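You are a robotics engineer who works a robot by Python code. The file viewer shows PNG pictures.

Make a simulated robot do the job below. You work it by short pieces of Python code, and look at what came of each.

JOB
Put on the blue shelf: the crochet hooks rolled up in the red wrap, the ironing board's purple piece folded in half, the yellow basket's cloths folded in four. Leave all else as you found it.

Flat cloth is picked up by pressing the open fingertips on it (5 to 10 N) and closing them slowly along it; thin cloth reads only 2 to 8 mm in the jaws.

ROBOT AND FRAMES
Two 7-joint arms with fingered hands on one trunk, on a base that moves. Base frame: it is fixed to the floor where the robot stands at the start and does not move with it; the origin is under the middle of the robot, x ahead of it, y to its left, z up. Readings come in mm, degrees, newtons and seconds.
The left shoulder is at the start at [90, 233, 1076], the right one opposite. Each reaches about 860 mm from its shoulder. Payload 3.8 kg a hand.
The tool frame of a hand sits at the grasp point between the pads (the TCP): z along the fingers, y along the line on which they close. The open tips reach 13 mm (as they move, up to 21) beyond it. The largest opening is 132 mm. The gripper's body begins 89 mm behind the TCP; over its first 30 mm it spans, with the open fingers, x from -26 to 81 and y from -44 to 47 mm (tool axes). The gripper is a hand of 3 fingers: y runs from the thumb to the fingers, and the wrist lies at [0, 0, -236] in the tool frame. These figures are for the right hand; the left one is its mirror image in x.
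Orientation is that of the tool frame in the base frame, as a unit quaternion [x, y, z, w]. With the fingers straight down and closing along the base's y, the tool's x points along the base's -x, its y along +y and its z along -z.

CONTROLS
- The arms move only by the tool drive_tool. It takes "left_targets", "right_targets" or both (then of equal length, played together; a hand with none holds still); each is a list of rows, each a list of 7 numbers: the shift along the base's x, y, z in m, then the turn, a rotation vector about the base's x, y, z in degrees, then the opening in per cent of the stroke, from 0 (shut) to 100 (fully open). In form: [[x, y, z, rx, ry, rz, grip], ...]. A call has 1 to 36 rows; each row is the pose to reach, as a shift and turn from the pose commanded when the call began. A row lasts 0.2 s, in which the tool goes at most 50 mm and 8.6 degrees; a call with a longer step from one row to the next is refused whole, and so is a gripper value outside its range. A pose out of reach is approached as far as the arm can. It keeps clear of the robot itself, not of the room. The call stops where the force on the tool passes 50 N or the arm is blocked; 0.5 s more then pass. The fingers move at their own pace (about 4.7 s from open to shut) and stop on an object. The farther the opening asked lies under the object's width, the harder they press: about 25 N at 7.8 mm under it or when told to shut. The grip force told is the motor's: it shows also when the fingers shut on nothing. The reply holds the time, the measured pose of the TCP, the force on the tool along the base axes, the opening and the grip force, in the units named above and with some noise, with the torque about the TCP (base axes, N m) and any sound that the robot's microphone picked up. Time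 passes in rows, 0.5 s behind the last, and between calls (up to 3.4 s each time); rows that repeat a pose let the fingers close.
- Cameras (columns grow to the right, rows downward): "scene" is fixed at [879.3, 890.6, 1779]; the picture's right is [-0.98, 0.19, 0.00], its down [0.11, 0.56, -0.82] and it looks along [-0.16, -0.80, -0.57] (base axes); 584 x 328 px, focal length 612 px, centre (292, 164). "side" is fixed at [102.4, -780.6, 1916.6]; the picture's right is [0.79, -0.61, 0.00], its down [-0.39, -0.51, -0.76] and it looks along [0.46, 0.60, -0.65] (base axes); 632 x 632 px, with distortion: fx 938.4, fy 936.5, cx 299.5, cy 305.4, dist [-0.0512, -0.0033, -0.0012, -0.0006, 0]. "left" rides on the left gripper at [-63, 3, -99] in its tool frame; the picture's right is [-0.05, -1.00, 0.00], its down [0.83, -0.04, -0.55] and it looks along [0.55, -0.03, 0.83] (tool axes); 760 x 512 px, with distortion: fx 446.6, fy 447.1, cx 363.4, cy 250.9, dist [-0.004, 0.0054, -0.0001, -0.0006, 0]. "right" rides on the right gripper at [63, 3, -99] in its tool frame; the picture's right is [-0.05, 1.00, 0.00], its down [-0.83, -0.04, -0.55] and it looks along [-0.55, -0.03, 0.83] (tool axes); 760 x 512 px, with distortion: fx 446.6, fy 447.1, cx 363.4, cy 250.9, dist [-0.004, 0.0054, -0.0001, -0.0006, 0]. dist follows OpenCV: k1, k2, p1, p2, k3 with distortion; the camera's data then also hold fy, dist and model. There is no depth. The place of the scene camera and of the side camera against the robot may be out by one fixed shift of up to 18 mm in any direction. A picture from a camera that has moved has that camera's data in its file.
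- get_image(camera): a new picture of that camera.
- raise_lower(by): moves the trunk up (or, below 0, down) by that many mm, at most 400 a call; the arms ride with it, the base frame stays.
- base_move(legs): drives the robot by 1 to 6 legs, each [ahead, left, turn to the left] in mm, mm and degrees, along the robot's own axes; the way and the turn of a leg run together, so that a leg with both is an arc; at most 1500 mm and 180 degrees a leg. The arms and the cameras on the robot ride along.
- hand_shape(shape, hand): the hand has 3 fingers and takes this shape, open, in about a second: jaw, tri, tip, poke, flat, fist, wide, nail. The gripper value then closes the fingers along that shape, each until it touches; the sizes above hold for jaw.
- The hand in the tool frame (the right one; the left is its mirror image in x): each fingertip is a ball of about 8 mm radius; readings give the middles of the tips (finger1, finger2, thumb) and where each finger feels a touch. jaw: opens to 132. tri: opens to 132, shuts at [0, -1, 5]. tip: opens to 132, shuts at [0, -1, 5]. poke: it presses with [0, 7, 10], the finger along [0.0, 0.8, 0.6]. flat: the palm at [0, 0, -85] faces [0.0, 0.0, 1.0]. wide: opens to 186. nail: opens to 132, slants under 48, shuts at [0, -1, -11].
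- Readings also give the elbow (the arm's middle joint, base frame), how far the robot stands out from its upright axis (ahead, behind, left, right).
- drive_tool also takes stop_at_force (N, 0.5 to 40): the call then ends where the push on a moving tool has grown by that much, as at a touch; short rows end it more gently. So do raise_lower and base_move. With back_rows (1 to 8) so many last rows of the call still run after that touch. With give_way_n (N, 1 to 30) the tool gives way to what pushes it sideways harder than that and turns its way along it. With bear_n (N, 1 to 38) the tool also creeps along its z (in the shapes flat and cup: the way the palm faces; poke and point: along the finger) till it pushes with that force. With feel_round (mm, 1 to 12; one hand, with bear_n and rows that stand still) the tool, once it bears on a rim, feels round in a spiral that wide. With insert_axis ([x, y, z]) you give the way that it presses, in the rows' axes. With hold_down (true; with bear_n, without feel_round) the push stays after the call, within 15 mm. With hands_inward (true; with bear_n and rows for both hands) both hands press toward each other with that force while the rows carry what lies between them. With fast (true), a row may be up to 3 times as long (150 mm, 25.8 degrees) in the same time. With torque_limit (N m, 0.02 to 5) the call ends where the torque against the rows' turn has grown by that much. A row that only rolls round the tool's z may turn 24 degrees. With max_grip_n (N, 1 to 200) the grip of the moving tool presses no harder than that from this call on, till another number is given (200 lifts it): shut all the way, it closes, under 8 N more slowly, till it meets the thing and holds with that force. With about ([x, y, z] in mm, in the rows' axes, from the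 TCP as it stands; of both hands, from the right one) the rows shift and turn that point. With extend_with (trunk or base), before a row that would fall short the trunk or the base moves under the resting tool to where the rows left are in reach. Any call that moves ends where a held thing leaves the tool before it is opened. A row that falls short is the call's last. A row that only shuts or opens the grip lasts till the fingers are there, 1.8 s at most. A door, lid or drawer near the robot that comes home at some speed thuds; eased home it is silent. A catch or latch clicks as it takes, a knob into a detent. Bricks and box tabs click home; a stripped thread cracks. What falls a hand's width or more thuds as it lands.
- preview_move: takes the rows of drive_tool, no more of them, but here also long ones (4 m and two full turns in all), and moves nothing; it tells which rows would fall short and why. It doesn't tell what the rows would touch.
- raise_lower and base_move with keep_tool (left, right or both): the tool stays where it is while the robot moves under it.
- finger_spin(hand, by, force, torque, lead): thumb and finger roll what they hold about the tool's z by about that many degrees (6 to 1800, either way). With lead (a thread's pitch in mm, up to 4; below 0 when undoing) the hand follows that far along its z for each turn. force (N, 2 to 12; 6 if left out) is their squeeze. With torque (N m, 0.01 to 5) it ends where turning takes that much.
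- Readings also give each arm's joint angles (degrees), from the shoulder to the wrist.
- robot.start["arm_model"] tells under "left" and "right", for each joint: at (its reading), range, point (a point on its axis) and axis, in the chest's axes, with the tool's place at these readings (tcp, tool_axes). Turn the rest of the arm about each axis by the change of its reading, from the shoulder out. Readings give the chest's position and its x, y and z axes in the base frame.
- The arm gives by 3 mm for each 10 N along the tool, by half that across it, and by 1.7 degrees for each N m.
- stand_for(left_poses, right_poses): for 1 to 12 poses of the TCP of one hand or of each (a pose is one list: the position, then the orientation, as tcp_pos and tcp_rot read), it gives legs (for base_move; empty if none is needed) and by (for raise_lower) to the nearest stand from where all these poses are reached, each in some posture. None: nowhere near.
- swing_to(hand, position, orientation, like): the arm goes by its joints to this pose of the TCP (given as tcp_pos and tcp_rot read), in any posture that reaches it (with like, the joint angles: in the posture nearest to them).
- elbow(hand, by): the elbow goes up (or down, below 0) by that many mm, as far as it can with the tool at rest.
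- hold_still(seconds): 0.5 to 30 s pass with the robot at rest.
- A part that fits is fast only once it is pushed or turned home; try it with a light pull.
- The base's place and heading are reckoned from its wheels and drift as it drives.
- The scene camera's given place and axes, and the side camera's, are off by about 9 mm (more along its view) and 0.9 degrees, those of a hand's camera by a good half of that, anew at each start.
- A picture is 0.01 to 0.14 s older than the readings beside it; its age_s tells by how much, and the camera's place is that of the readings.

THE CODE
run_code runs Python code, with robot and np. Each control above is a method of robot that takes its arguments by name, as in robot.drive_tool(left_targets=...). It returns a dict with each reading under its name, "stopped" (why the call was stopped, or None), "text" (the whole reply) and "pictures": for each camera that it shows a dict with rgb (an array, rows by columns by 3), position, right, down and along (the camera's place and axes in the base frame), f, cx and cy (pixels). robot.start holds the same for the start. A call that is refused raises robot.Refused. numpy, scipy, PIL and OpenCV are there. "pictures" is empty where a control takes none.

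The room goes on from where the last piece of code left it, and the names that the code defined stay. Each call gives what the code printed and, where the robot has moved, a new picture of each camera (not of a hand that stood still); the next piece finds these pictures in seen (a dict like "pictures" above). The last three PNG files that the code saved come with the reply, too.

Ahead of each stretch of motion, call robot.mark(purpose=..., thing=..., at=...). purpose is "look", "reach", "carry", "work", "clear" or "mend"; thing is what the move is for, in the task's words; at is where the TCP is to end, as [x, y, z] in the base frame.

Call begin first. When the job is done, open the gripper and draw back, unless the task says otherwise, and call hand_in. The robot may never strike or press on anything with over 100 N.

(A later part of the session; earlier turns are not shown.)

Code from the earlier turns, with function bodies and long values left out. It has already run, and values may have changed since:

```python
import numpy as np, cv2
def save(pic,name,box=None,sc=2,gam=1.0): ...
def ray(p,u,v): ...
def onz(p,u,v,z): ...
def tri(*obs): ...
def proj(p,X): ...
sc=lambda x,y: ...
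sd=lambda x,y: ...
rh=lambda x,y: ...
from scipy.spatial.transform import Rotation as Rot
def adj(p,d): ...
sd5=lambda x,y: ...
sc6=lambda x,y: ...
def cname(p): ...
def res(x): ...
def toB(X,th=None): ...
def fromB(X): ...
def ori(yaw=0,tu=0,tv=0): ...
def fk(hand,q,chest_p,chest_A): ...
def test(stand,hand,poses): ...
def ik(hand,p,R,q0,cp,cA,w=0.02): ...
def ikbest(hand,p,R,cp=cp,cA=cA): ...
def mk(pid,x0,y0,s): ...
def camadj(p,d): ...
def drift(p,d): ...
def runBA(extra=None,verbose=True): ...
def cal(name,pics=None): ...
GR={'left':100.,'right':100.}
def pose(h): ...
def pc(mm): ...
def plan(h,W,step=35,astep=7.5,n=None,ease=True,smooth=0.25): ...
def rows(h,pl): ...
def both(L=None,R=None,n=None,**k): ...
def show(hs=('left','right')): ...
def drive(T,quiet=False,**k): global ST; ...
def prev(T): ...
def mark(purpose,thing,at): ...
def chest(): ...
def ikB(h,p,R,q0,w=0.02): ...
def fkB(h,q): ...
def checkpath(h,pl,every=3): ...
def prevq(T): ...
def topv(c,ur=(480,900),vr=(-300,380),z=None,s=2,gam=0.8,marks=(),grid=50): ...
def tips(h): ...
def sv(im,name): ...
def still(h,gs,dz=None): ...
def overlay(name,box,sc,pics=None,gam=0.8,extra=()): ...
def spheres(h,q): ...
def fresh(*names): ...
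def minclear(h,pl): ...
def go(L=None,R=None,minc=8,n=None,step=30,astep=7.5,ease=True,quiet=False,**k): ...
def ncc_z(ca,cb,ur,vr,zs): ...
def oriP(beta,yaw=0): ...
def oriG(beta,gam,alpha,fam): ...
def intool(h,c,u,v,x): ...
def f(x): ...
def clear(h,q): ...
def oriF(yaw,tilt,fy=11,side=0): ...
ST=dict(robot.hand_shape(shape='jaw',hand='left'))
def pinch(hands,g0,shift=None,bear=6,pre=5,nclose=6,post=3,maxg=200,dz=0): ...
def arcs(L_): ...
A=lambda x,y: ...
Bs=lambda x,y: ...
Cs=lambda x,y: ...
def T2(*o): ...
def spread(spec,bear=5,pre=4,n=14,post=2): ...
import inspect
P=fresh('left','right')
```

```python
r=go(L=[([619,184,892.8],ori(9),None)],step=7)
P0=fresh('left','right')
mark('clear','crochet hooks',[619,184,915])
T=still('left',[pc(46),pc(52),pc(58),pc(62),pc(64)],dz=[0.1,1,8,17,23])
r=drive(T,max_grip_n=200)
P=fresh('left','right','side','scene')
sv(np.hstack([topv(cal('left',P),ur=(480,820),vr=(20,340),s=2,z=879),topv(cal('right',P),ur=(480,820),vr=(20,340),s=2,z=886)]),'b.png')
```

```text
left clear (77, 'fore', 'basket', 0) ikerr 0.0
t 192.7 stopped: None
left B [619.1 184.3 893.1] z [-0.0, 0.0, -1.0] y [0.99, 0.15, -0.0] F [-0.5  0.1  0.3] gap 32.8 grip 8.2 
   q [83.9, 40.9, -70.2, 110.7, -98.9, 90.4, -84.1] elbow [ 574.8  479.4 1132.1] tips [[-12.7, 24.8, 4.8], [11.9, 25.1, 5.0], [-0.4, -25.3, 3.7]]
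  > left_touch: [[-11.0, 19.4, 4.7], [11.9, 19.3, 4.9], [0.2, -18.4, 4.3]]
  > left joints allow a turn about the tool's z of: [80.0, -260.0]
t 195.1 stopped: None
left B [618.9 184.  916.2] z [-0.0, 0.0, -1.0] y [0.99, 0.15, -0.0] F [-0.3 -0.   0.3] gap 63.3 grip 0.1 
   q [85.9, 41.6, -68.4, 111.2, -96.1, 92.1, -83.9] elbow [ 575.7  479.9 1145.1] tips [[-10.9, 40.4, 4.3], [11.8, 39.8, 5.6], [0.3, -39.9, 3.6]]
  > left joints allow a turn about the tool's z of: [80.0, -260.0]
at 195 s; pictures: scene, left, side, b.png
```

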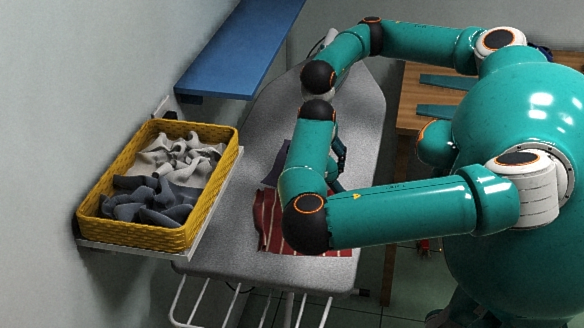

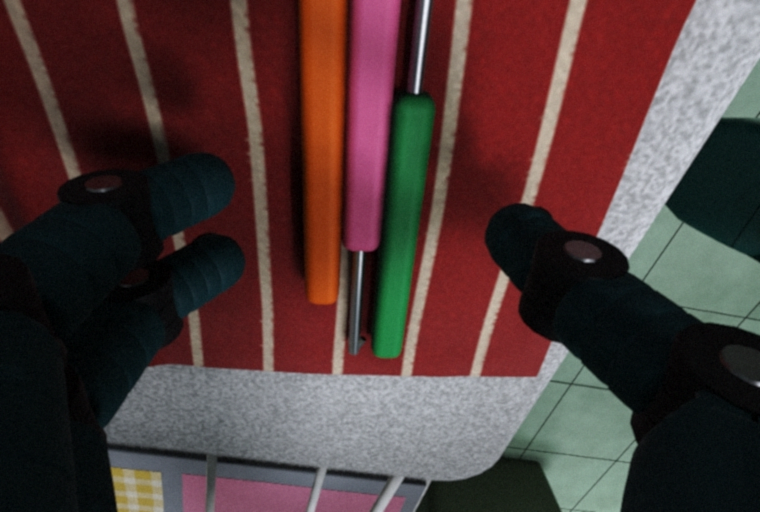

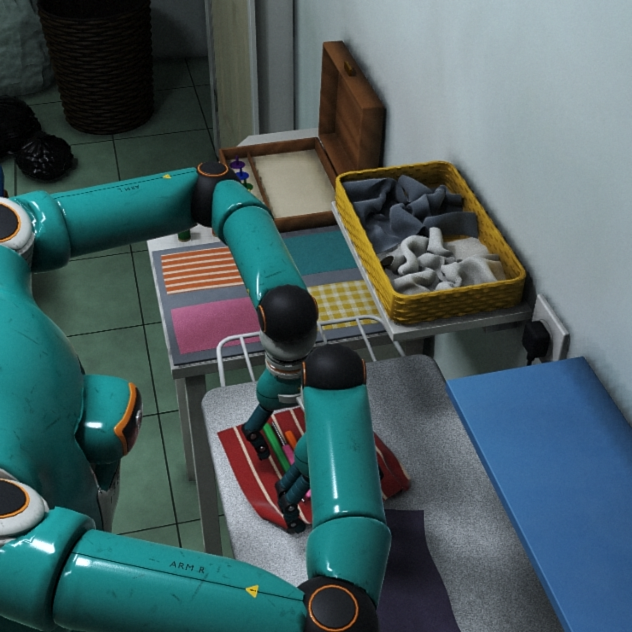

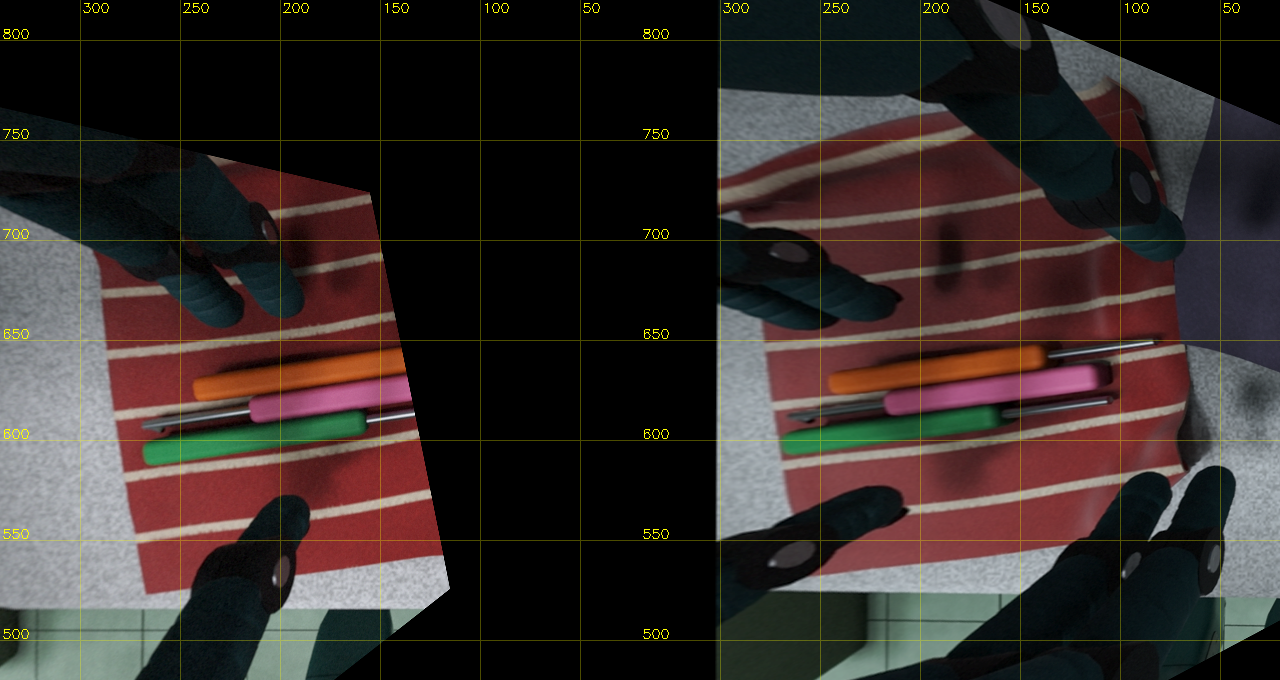

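```python
print(robot.start['arm_model']['left']['range']); print(robot.start['arm_model']['right']['range'])
def ikS(h,p,R,d,q0=None):
    q0=ST[h+'_joint angles'] if q0 is None else q0
    q,e=ikB(h,np.array(p,float)-np.array([d[0],d[1],0]),R,q0); return np.round(q),round(float(e),1)
for d in [(-100,50),(-130,54),(-150,54)]:
    print(d)
    for h,y,v,tv in(('left',0,270,-7),('right',180,137,7)):
        for nm,p,R in(('scoop0',[505,v,878],ori(y,35,tv)),('scoop1',[515,v,895],ori(y,35,tv)),('far',[695,v,890],ori(y)),('near',[515,v,895],ori(y))):
            print('  ',h,nm,*ikS(h,p,R,d))
```

```text
[[-66.0, 170.0], [-23.0, 147.0], [-147.0, 147.0], [2.0, 144.0], [-164.0, 164.0], [-115.0, 115.0], [-172.0, 172.0]]
[[-66.0, 170.0], [-23.0, 147.0], [-147.0, 147.0], [2.0, 144.0], [-164.0, 164.0], [-115.0, 115.0], [-172.0, 172.0]]
(-100, 50)
   left scoop0 [  73.   49.  -81.  141. -150.   93.  -72.] 0.0
   left scoop1 [  75.   50.  -78.  141. -146.   92.  -73.] 0.0
   left far [  88.   34.  -70.   67.  -97.   87. -128.] 0.0
   left near [ 82.  47. -70. 115. -98.  90. -95.] 0.0
   right scoop0 [  69.   41.  -75.  137. -151.   98.  103.] 0.0
   right scoop1 [  71.   42.  -72.  137. -147.   98.  102.] 0.0
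   right far [  89.   27.  -67.   61. -100.   89.   51.] 0.0
   right near [  81.   40.  -66.  111. -101.   94.   85.] 0.0
(-130, 54)
   left scoop0 [  74.   50.  -79.  136. -148.   88.  -75.] 0.0
   left scoop1 [  76.   50.  -77.  136. -144.   88.  -76.] 0.0
   left far [  91.   28.  -70.   54.  -96.   87. -136.] 0.0
   left near [  83.   46.  -70.  109.  -98.   89. -100.] 0.0
   right scoop0 [  69.   43.  -73.  133. -149.   93.   99.] 0.0
   right scoop1 [  71.   44.  -71.  132. -146.   93.   98.] 0.0
   right far [ 91.  22. -67.  48. -99.  88.  42.] 0.0
   right near [  82.   40.  -66.  105. -100.   93.   80.] 0.0
(-150, 54)
   left scoop0 [  75.   50.  -78.  133. -146.   85.  -78.] 0.0
   left scoop1 [  77.   51.  -76.  132. -143.   85.  -79.] 0.0
   left far [  92.   24.  -70.   43.  -96.   87. -142.] 0.0
   left near [  84.   45.  -70.  104.  -97.   89. -103.] 0.0
   right scoop0 [  70.   43.  -72.  130. -148.   90.   96.] 0.0
   right scoop1 [  72.   44.  -70.  129. -145.   90.   95.] 0.0
   right far [ 94.  17. -67.  35. -99.  87.  35.] 0.1
   right near [  83.   39.  -66.  101. -100.   93.   76.] 0.0
at 195 s; pictures: none, as the robot has not moved
```

```python
mark('reach','red wrap',[610,245,892])
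r=robot.base_move(legs=[[-131,48,0]],keep_tool='both');ST=dict(r);show()
print(ST['robot x, y, heading'],toB(ST['chest position']))
GR['left']=pc(64);GR['right']=pc(72)
th=np.radians(8.8);e1=np.array([np.cos(th),np.sin(th),0]);e2=np.array([-np.sin(th),np.cos(th),0]);O=np.array([620.6,174,0])
RO=np.array([5.5,-8,7.5])
pL=O+72*e2;pR=O-70*e2+RO*[1,1,0]
r=go(L=[(pL+[0,0,914],ori(8.8),pc(64)),(pL+[0,0,897],ori(8.8),pc(64),9)],
     R=[(pR+[0,0,924],ori(188.8),pc(66)),(pR+[0,0,904],ori(188.8),pc(66),9)],step=18)
P=fresh('left','right','side','scene')
sv(np.hstack([topv(cal('left',P),ur=(480,820),vr=(20,340),s=2,z=879,marks=tips('left')),topv(cal('right',P),ur=(480,820),vr=(20,340),s=2,z=886,marks=tips('right'))]),'b.png')
```

```text
t 198.6 stopped: None
left B [620.3 184.3 915.9] z [-0.0, 0.0, -1.0] y [0.99, 0.15, -0.0] F [-0.3  0.2  0.3] gap 63.4 grip 0.0 
   q [92.6, 26.6, -69.6, 71.7, -96.0, 90.4, -107.1] elbow [ 463.5  439.4 1153.8] tips [[-10.9, 40.4, 4.3], [11.8, 39.8, 5.6], [-0.4, -41.0, 4.6]]
right B [640.6  46.3 938. ] z [0.0, 0.0, -1.0] y [-1.0, -0.07, -0.0] F [-0.3  0.1  0. ] gap 71.3 grip 0.0 
   q [86.5, 44.1, -63.0, 79.8, -96.0, 94.0, 47.6] elbow [ 433.4 -169.3 1156. ] tips [[12.3, 43.7, 4.8], [-12.3, 44.3, 5.3], [-0.5, -44.8, 4.1]]
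[168.1, 135.8, -24.5] [  95.1  190.5 1171.6]
left clear (97, 'palm', 'bshelf', 0) ikerr 0.0
right clear (108, 'palm', 'blue', 0) ikerr 0.0
t 200.4 stopped: None
left B [608.6 245.8 897.4] z [-0.0, 0.0, -1.0] y [0.99, 0.15, -0.0] F [ 0.2 -0.1  0.5] gap 63.4 grip 0.0 
   q [87.6, 36.6, -69.8, 82.9, -96.7, 88.8, -106.7] elbow [ 454.   500.7 1143.9] tips [[-10.9, 40.4, 4.3], [11.8, 39.8, 5.6], [-0.4, -41.0, 4.6]]
right B [636.8  97.3 903.9] z [0.0, 0.0, -1.0] y [-0.99, -0.15, 0.0] F [-0.3  0.2  0.2] gap 65.7 grip 0.2 
   q [86.3, 36.6, -65.7, 76.4, -98.6, 91.2, 46.8] elbow [ 444.3 -131.5 1138. ] tips [[12.1, 40.3, 4.3], [-11.4, 40.1, 5.1], [-0.3, -41.5, 4.0]]
  > left joints allow a turn about the tool's z of: [60.0, -290.0]
  > right joints allow a turn about the tool's z of: [130.0, -220.0]
at 200 s; pictures: scene, right, left, side, b.png
```

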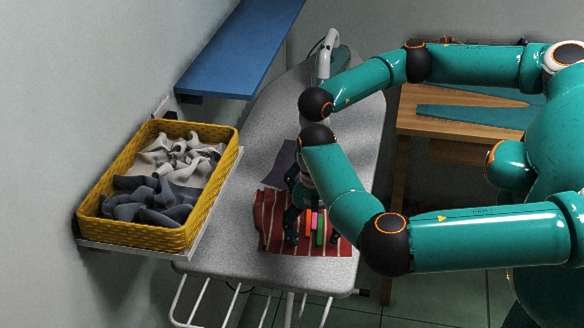

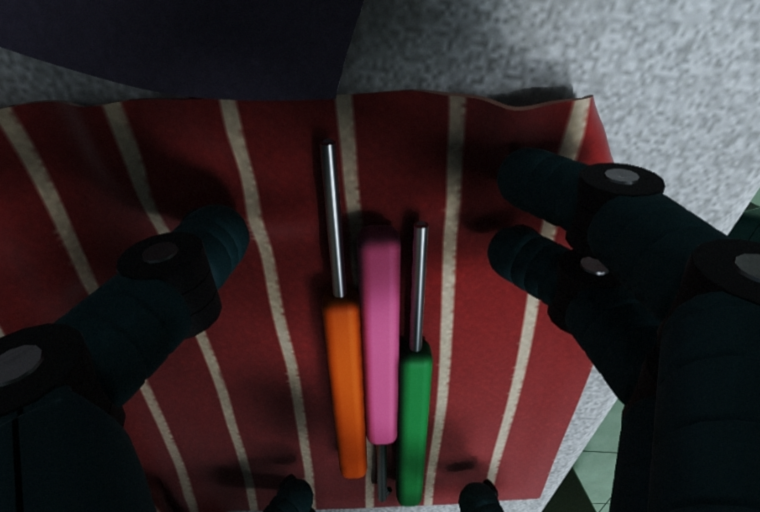

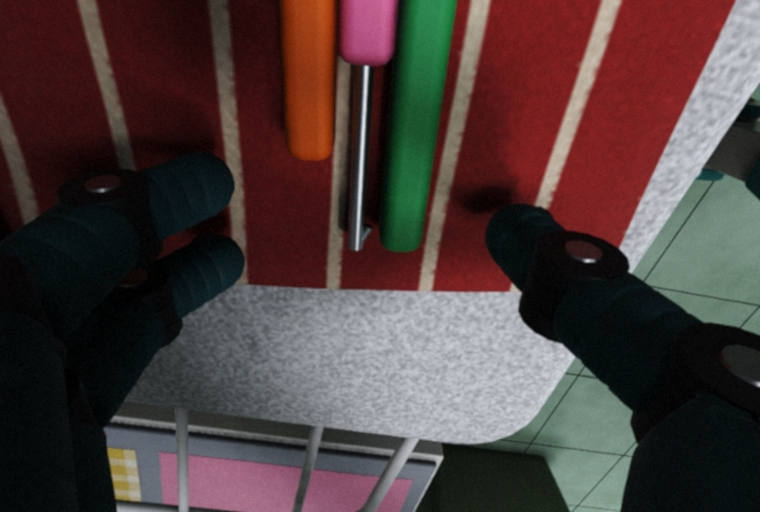

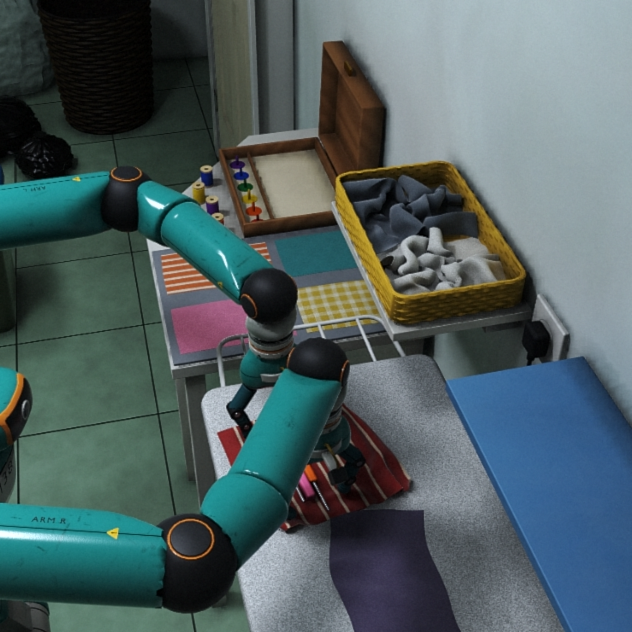

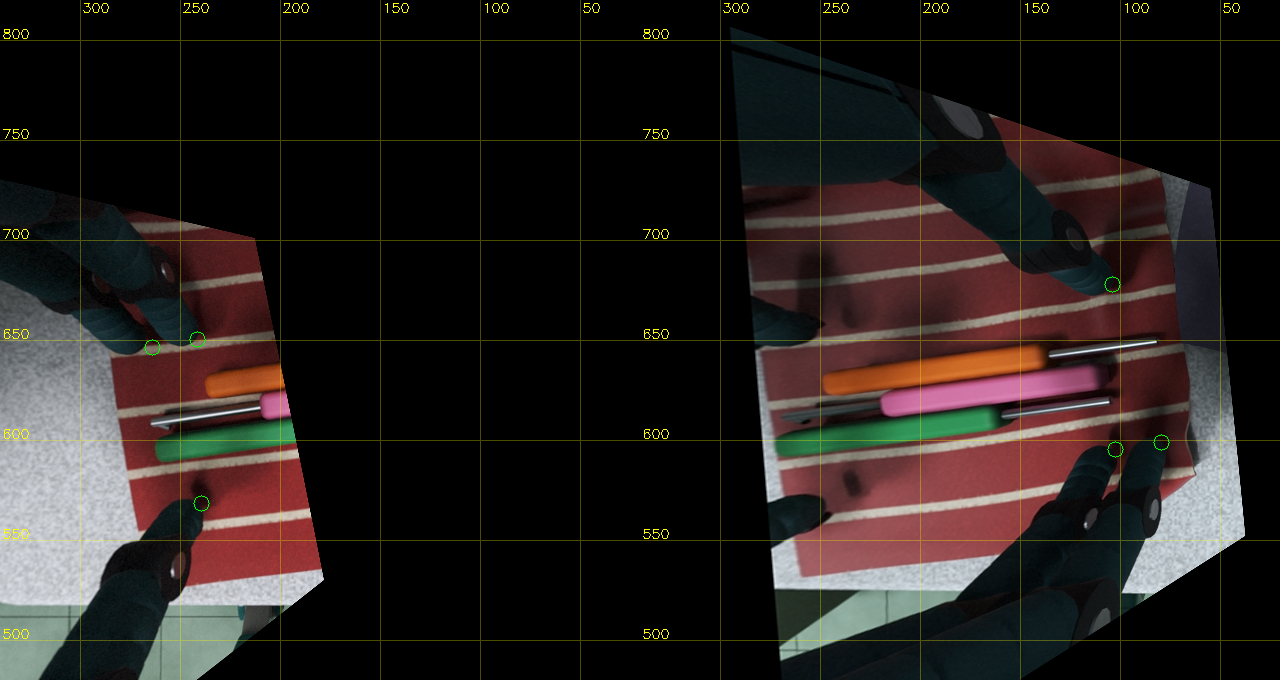

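```python
def pdrag(spec,bear=4.5,pre=4,n=11,post=1):
    """spec: h:(shiftB, dyaw, g0%, g1%)"""
    T={}
    vv=np.ones(n);vv[0]=vv[-1]=0.5;aa=np.cumsum(vv)/vv.sum()
    for h,(sh,dy,g0,g1) in spec.items():
        rw=[[0,0,0,0,0,0,float(g0)]]*pre
        for a in aa: rw.append([float(x) for x in fromB(np.array(sh,float)*a)/1000]+[0,0,float(dy*a),float(g0+(g1-g0)*a)])
        rw+=[rw[-1]]*post;T[h+'_targets']=rw
    return drive(T,bear_n=bear)
mark('work','red wrap',[569,262,890])
r=pdrag({'left':([-39.6,16,0],-9,GR['left'],GR['left']),'right':([-62.3,14.4,0],-9,GR['right'],GR['right'])})
P=fresh('left','right','side','scene')
sv(np.hstack([topv(cal('left',P),ur=(440,780),vr=(20,340),s=2,z=879,marks=tips('left')),topv(cal('right',P),ur=(440,780),vr=(20,340),s=2,z=886,marks=tips('right'))]),'b.png')
save(P['scene'],'a.png',(230,150,400,310),6,0.8)
save(P['side'],'c.png',(170,360,430,560),4,0.8)
```

```text
t 204.1 stopped: None
left B [570.4 260.5 890.1] z [0.01, -0.0, -1.0] y [1.0, 0.0, 0.01] F [ 0.9 -0.7  4.5] gap 64.1 grip 0.1 
   q [85.0, 41.9, -70.3, 95.0, -97.6, 87.8, -109.1] elbow [ 444.6  532.7 1140.1] tips [[-10.9, 40.4, 4.3], [12.4, 40.2, 6.0], [-0.4, -41.0, 4.6]]
right B [575.1 111.7 897.4] z [-0.01, 0.0, -1.0] y [-1.0, -0.0, 0.01] F [ 2.3 -0.2  4.1] gap 66.8 grip 0.1 
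   q [83.0, 39.7, -65.3, 92.6, -99.3, 92.1, 67.4] elbow [ 435.2 -153.  1126.9] tips [[12.9, 41.9, 5.0], [-12.3, 41.1, 4.5], [-0.3, -41.5, 4.0]]
  > left joints allow a turn about the tool's z of: [60.0, -290.0]
  > right joints allow a turn about the tool's z of: [110.0, -240.0]
at 204 s; pictures: scene, right, left, side, b.png, a.png, c.png
```

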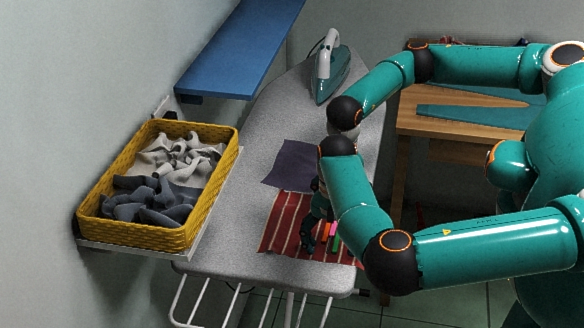

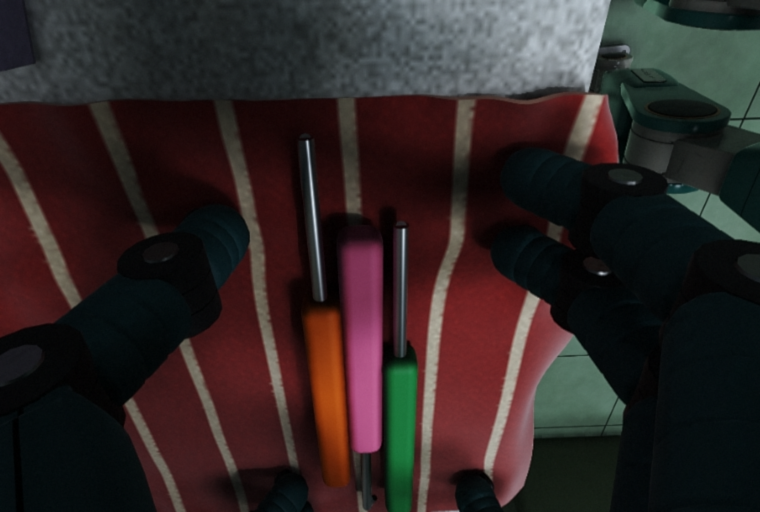

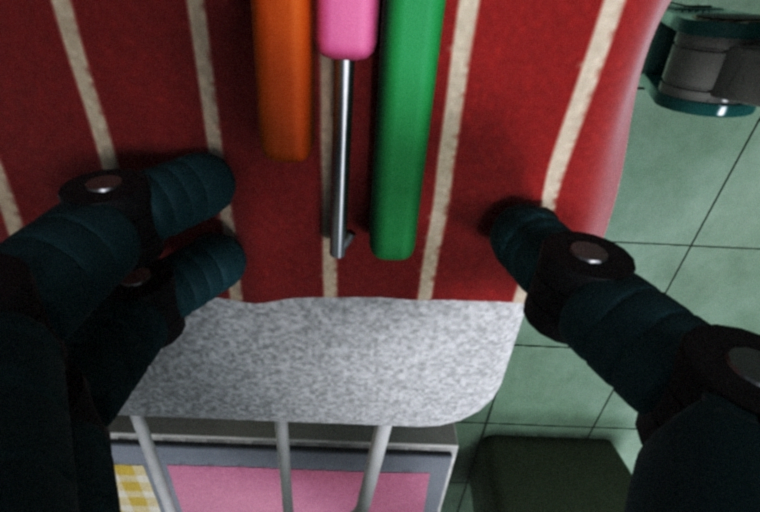

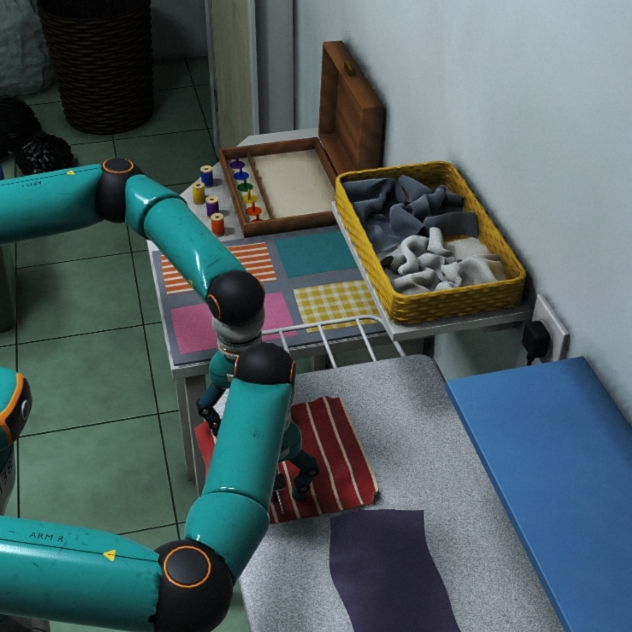

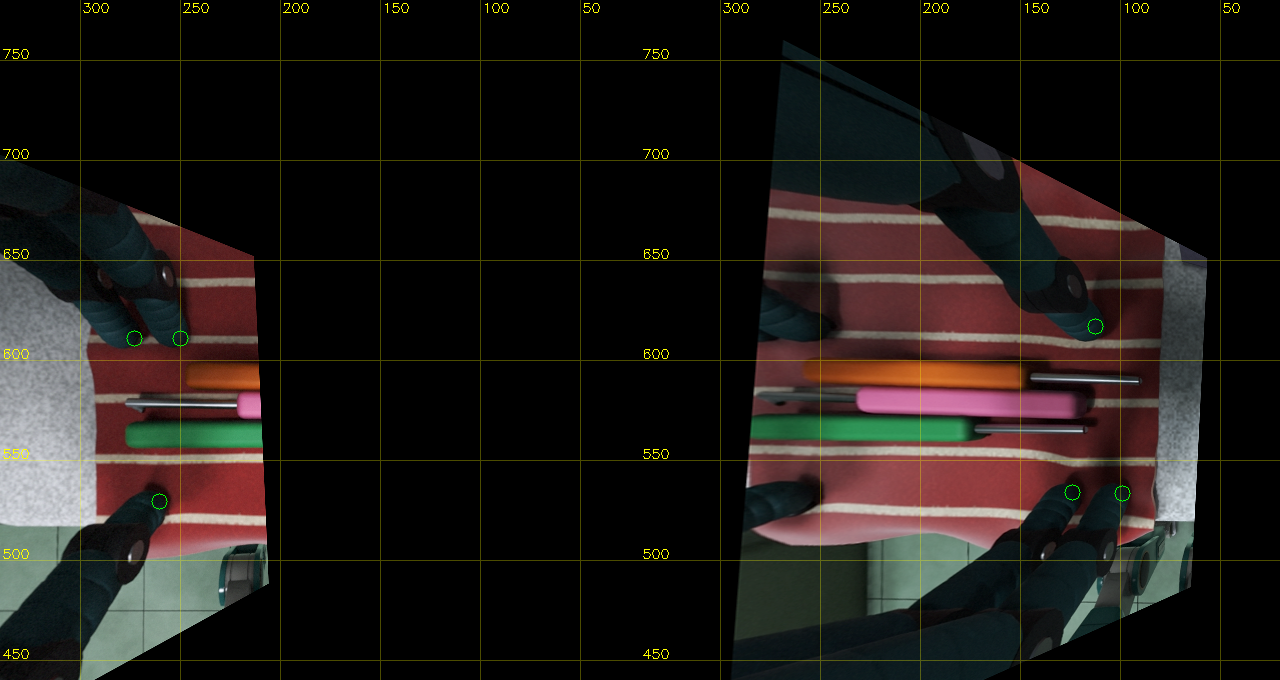

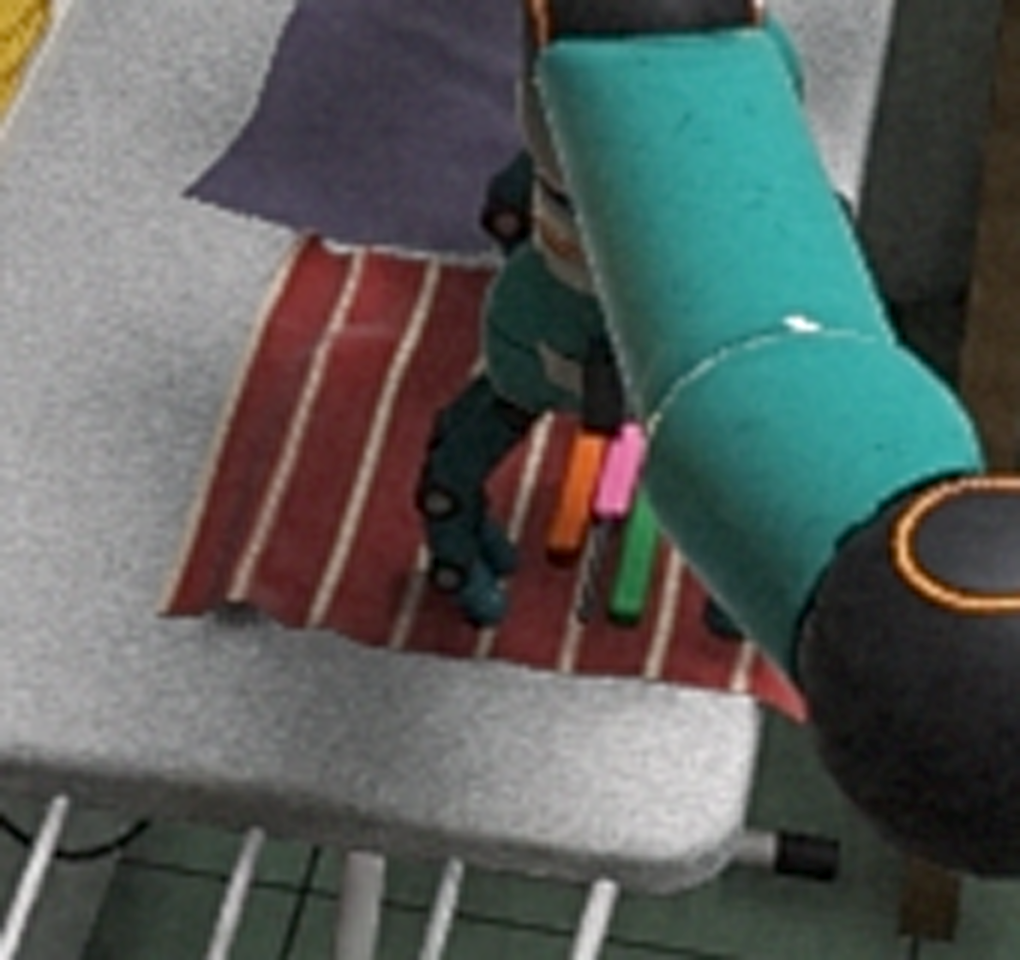

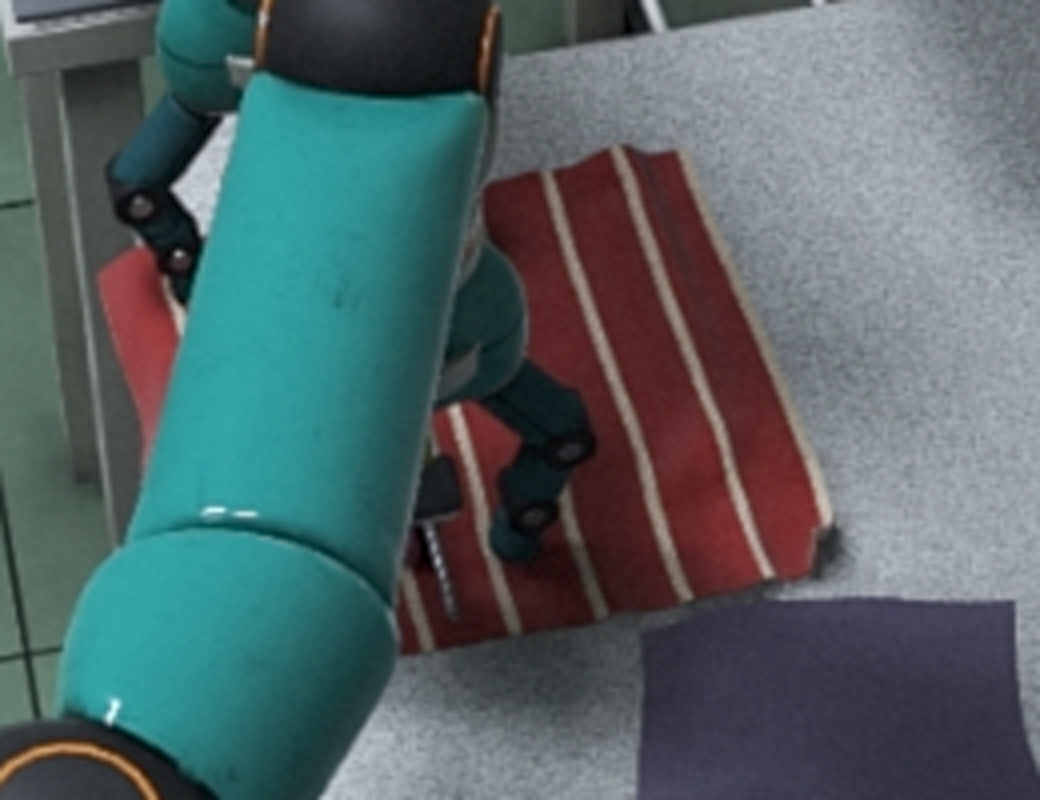

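```python
def tcp_from_low(h,ball,R,gap):
    """TCP so that the near/lower jaw's ball centre is at 'ball' (left: thumb, right: fingers)"""
    s=-1 if h=='left' else 1
    return np.array(ball,float)-R.apply([0,s*(gap/2+8.5),4.5])
RsL=ori(0,40,-6);RsR=ori(180,40,6)
mark('reach','red wrap',[510,266,880])
pl,Rl=pose('left');pr,Rr=pose('right')
WL=[(pl+[0,0,24],Rl,pc(68),14),(tcp_from_low('left',[472,266,892],ori(0,24,-4),76),ori(0,24,-4),pc(76)),(tcp_from_low('left',[474,266,848],RsL,80),RsL,pc(80),16)]
WR=[(pr+[0,0,24],Rr,pc(70),14),(tcp_from_low('right',np.array([472,142,892])+RO,ori(180,24,4),76),ori(180,24,4),pc(76)),(tcp_from_low('right',np.array([474,142,848])+RO,RsR,80),RsR,pc(80),16)]
for h,W in(('left',WL),('right',WR)):
    pp,rr,gg=plan(h,W,step=20,astep=6)
    for p,R,g in zip(pp,rr,gg):
        w=g*1.32/2+8.5
        print(h,np.round(p+R.apply([0,w,4.5])),np.round(p+R.apply([0,-w,4.5])))
print(robot.preview_move(**both(L=WL,R=WR,step=20,astep=6))['text'])
```

```text
left [611. 261. 893.] [529. 260. 893.]
left [612. 261. 906.] [528. 260. 905.]
left [609. 261. 912.] [523. 261. 907.]
left [595. 263. 917.] [508. 262. 903.]
left [578. 265. 922.] [491. 264. 899.]
left [563. 267. 927.] [477. 266. 894.]
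left [556. 268. 929.] [472. 266. 887.]
left [552. 268. 923.] [472. 266. 872.]
left [550. 269. 915.] [473. 266. 856.]
left [548. 269. 910.] [474. 266. 848.]
right [533. 112. 901.] [617. 112. 900.]
right [532. 112. 913.] [618. 112. 913.]
right [527. 113. 915.] [614. 114. 919.]
right [513. 119. 911.] [601. 119. 924.]
right [496. 126. 906.] [584. 126. 929.]
right [482. 132. 902.] [569. 131. 934.]
right [477. 134. 895.] [561. 132. 937.]
right [478. 134. 880.] [558. 132. 931.]
right [479. 134. 864.] [555. 131. 922.]
right [480. 134. 855.] [554. 131. 918.]
every row is in reach
left fingertips at the last pose, as now bent (base frame): [[599.0, 19.0, 903.0], [610.0, 40.0, 900.0], [545.0, 53.0, 851.0]]
right fingertips at the last pose, as now bent (base frame): [[493.0, -83.0, 857.0], [502.0, -61.0, 859.0], [554.0, -101.0, 912.0]]
at 204 s; pictures: scene, side
```

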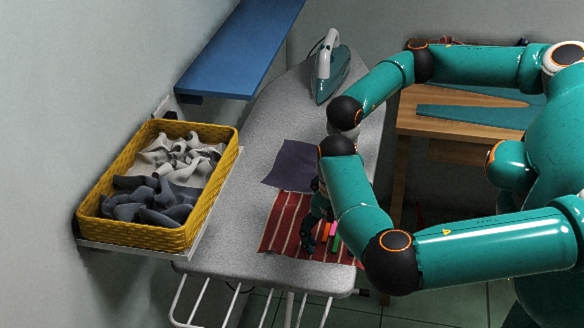

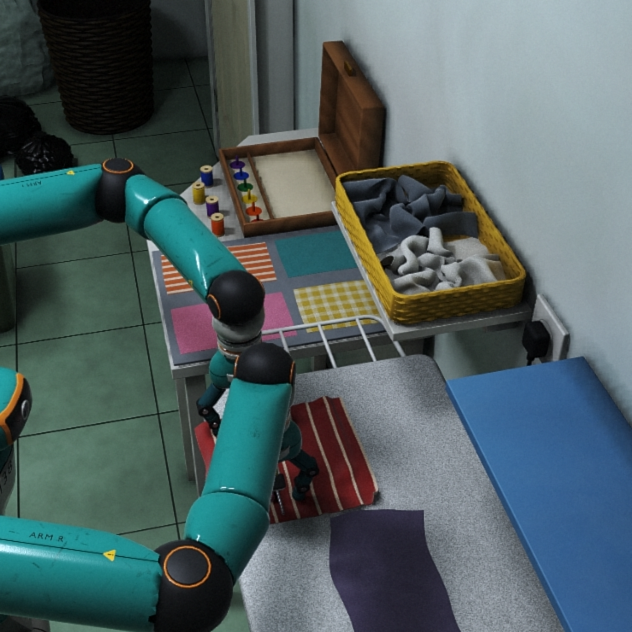

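```python
r=go(L=WL,R=WR,step=20,astep=6)
P=fresh('left','right','side','scene')
save(P['left'],'a.png',None,1.5,0.75)
save(P['right'],'b.png',None,1.5,0.75)
print(tips('left'),tips('right'))
```

```text
left clear (146, 'palm', 'bshelf', 1) ikerr 0.0
right clear (163, 'palm', 'bshelf', 1) ikerr 0.0
t 206.7 stopped: None
left B [507.6 269.2 880.6] z [0.64, -0.1, -0.76] y [0.77, 0.03, 0.64] F [-2.7  1.3  1.2] gap 79.4 grip 0.0 
   q [75.2, 48.7, -83.1, 137.3, -154.0, 90.9, -72.2] elbow [ 413.2  583.4 1100.8] tips [[-13.0, 48.5, 5.5], [12.4, 48.2, 6.1], [-0.5, -49.1, 3.2]]
right B [512.6 131.5 888.3] z [0.65, 0.09, -0.76] y [-0.76, 0.04, -0.65] F [-0.1  0.3  0. ] gap 79.1 grip 0.1 
   q [74.3, 43.1, -79.2, 134.1, -153.6, 93.9, 104.5] elbow [ 411.8 -184.  1083.9] tips [[11.9, 48.1, 5.1], [-11.4, 48.7, 4.8], [-0.1, -49.5, 3.4]]
  > left joints allow a turn about the tool's z of: [170.0, -270.0]
  > right joints allow a turn about the tool's z of: [90.0, -360.0]
[[547.9 257.4 908.7]
 [549.  282.6 905.6]
 [471.9 266.7 846.8]] [[479.7 121.9 852.2]
 [478.3 145.1 854.2]
 [552.4 130.1 917.8]]
at 207 s; pictures: scene, right, left, side, a.png, b.png
```

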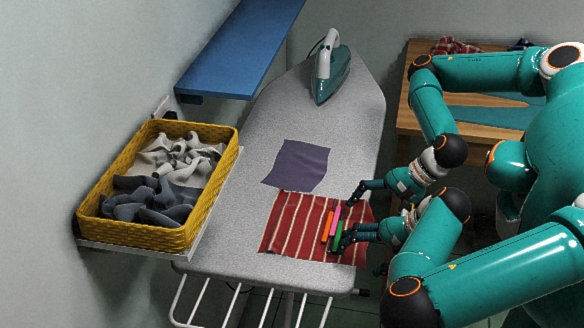

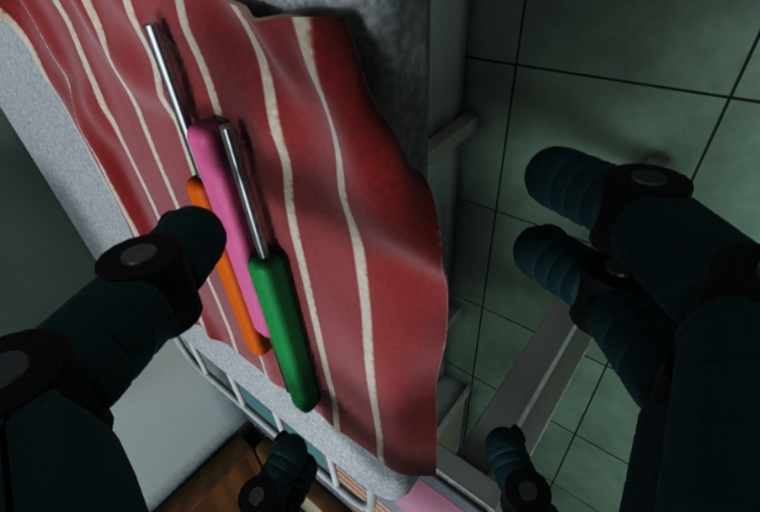

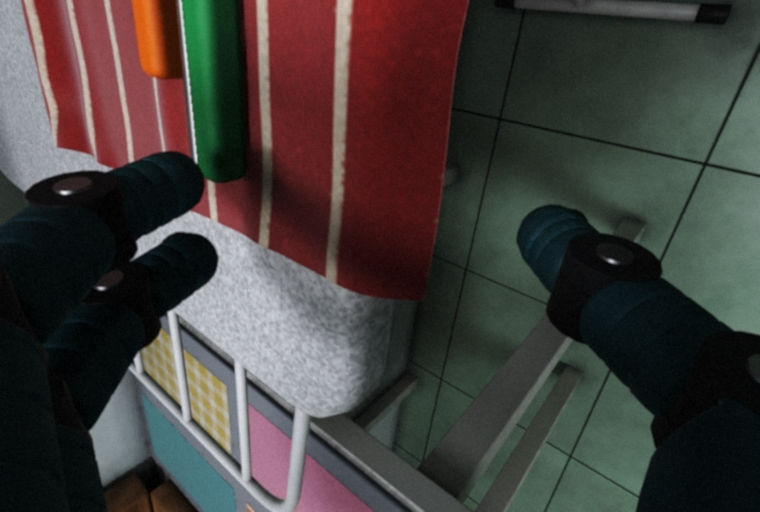

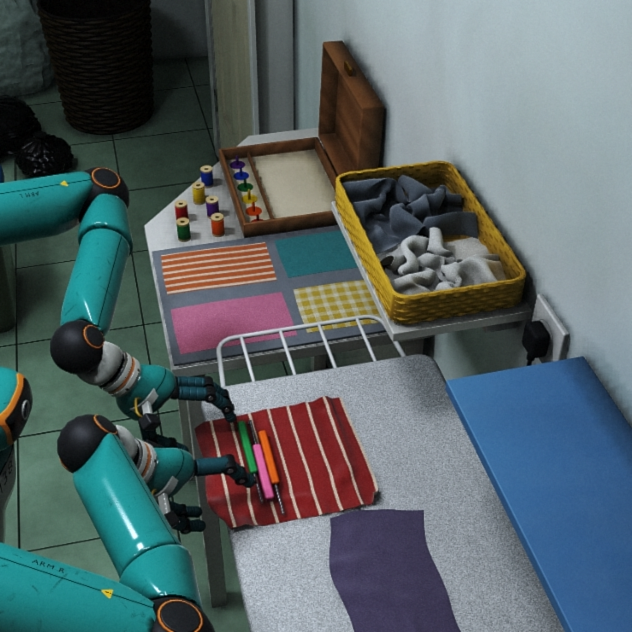

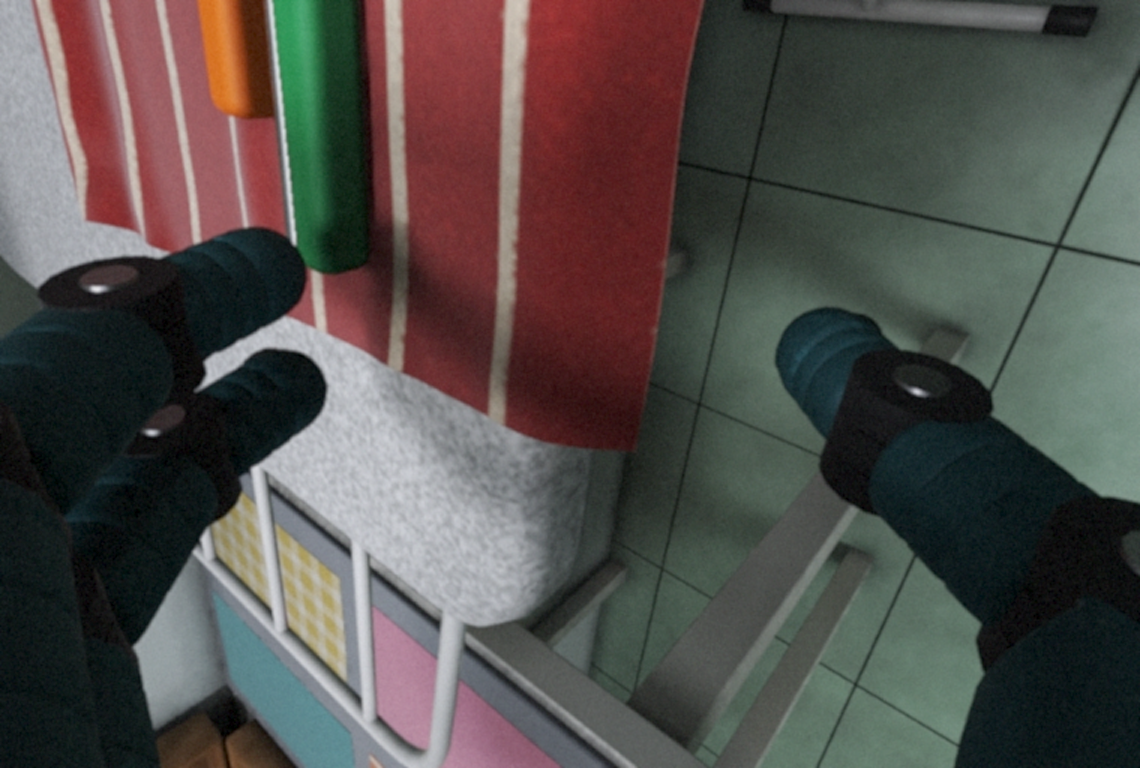

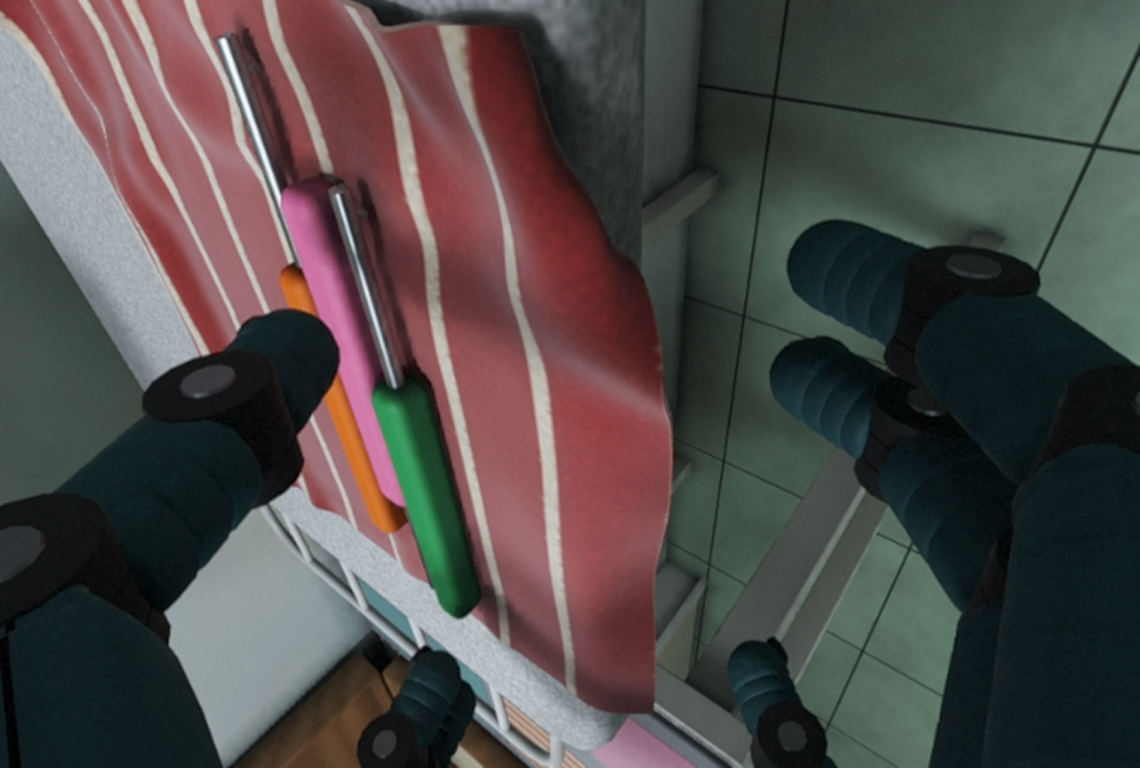

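```python
cl,cr,cs,cc=cal('left',P),cal('right',P),cal('side',P),cal('scene',P)
print('corner',tri((cl,421,298),(cr,435,474)), tri((cl,421,298),(cs,195,425)))
# edge profile seen by right cam, crossed with side cam edge
save(P['side'],'a.png',(170,390,300,550),6,0.8)
save(P['scene'],'b.png',(310,170,400,290),8,0.8)
def edge_on_v(c,px,py,v):
    o,d=ray(c,px,py) ; return o+d*((v-o[1])/d[1])
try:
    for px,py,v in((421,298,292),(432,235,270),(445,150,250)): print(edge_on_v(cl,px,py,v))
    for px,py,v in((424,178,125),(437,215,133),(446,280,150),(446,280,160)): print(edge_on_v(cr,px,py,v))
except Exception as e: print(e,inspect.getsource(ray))
```

```text
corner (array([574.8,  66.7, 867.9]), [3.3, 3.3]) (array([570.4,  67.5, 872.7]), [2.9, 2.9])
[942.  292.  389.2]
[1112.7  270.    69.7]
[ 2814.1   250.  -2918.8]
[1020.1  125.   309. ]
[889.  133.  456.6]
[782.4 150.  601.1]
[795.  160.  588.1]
at 207 s; pictures: a.png, b.png
```

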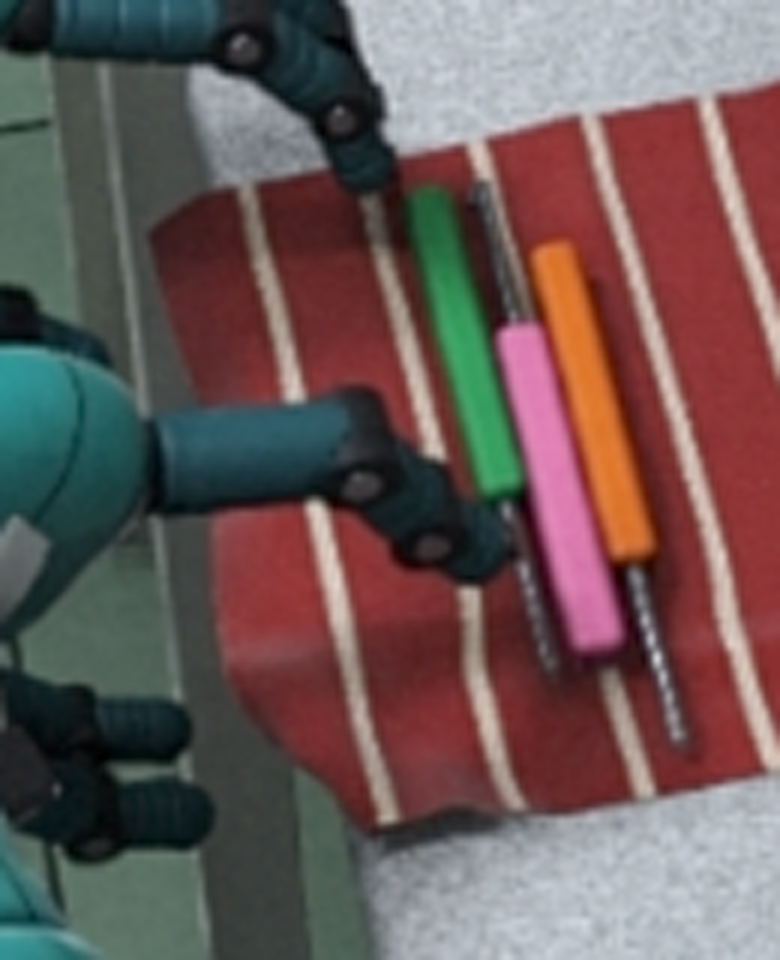

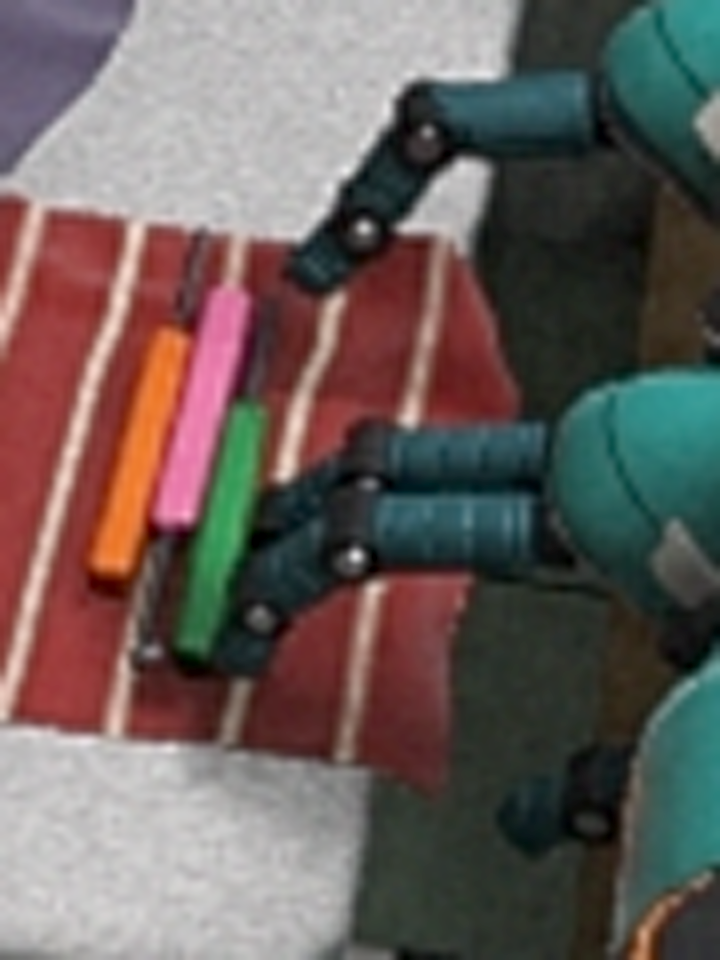

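```python
def absrows(h,lst):
    pp=np.array([x[0] for x in lst],float);rr=Rot.concatenate([x[1] for x in lst]);gg=np.array([x[2] for x in lst],float)
    return rows(h,(pp,rr,gg))
sc=[(480,847,80,0.2),(491,848,78,0.5),(500,851,74,0.8),(503,858,69,1),(503,867,63.5,1),(502,876,58,1),(501,882,52.5,1),(500,886,47,1),(500,886,42,1)]
T={'left_targets':absrows('left',[(tcp_from_low('left',[u,266.7+3*a,z],RsL,g),RsL,pc(g)) for u,z,g,a in sc]),
   'right_targets':absrows('right',[(tcp_from_low('right',np.array([u-1.5,142+5*a,z+1])+RO,RsR,g),RsR,pc(g)) for u,z,g,a in sc])}
print(robot.preview_move(**T)['text'][:200])
mark('reach','red wrap',[520,270,905])
r=drive(T)
P=fresh('left','right','side','scene')
save(P['left'],'a.png',None,1.5,0.75)
save(P['right'],'b.png',None,1.5,0.75)
save(P['side'],'c.png',(150,370,320,550),5,0.8)
print(tips('left'),tips('right'))
```

```text
every row is in reach
left fingertips at the last pose, as now bent (base frame): [[617.0, 13.0, 936.0], [628.0, 35.0, 933.0], [552.0, 52.0, 874.0]]
right fingertips at the last pose, as now bent (bas
t 209.0 stopped: None
left B [519.  270.9 908.4] z [0.64, -0.1, -0.76] y [0.77, 0.03, 0.64] F [-2.7  1.4  1.2] gap 40.3 grip 0.1 
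   q [78.4, 50.7, -79.9, 137.6, -148.2, 90.3, -73.8] elbow [ 416.2  586.9 1122.7] tips [[-12.2, 28.0, 5.0], [12.1, 28.1, 4.9], [-0.3, -28.8, 4.5]]
right B [524.  138.4 917. ] z [0.64, 0.09, -0.76] y [-0.76, 0.04, -0.64] F [-0.   0.3  0. ] gap 40.1 grip 0.1 
   q [77.9, 43.2, -75.7, 133.2, -147.3, 94.3, 103.2] elbow [ 420.  -178.2 1104. ] tips [[11.9, 28.4, 5.5], [-12.3, 27.2, 5.0], [-0.4, -27.0, 2.9]]
  > left joints allow a turn about the tool's z of: [170.0, -280.0]
  > right joints allow a turn about the tool's z of: [100.0, -360.0]
[[543.3 259.2 923.6]
 [544.2 283.3 921.4]
 [499.7 269.2 886.6]] [[506.2 128.1 893.4]
 [506.  152.1 896.9]
 [546.5 138.1 932.2]]
at 209 s; pictures: scene, right, left, side, a.png, b.png, c.png
```

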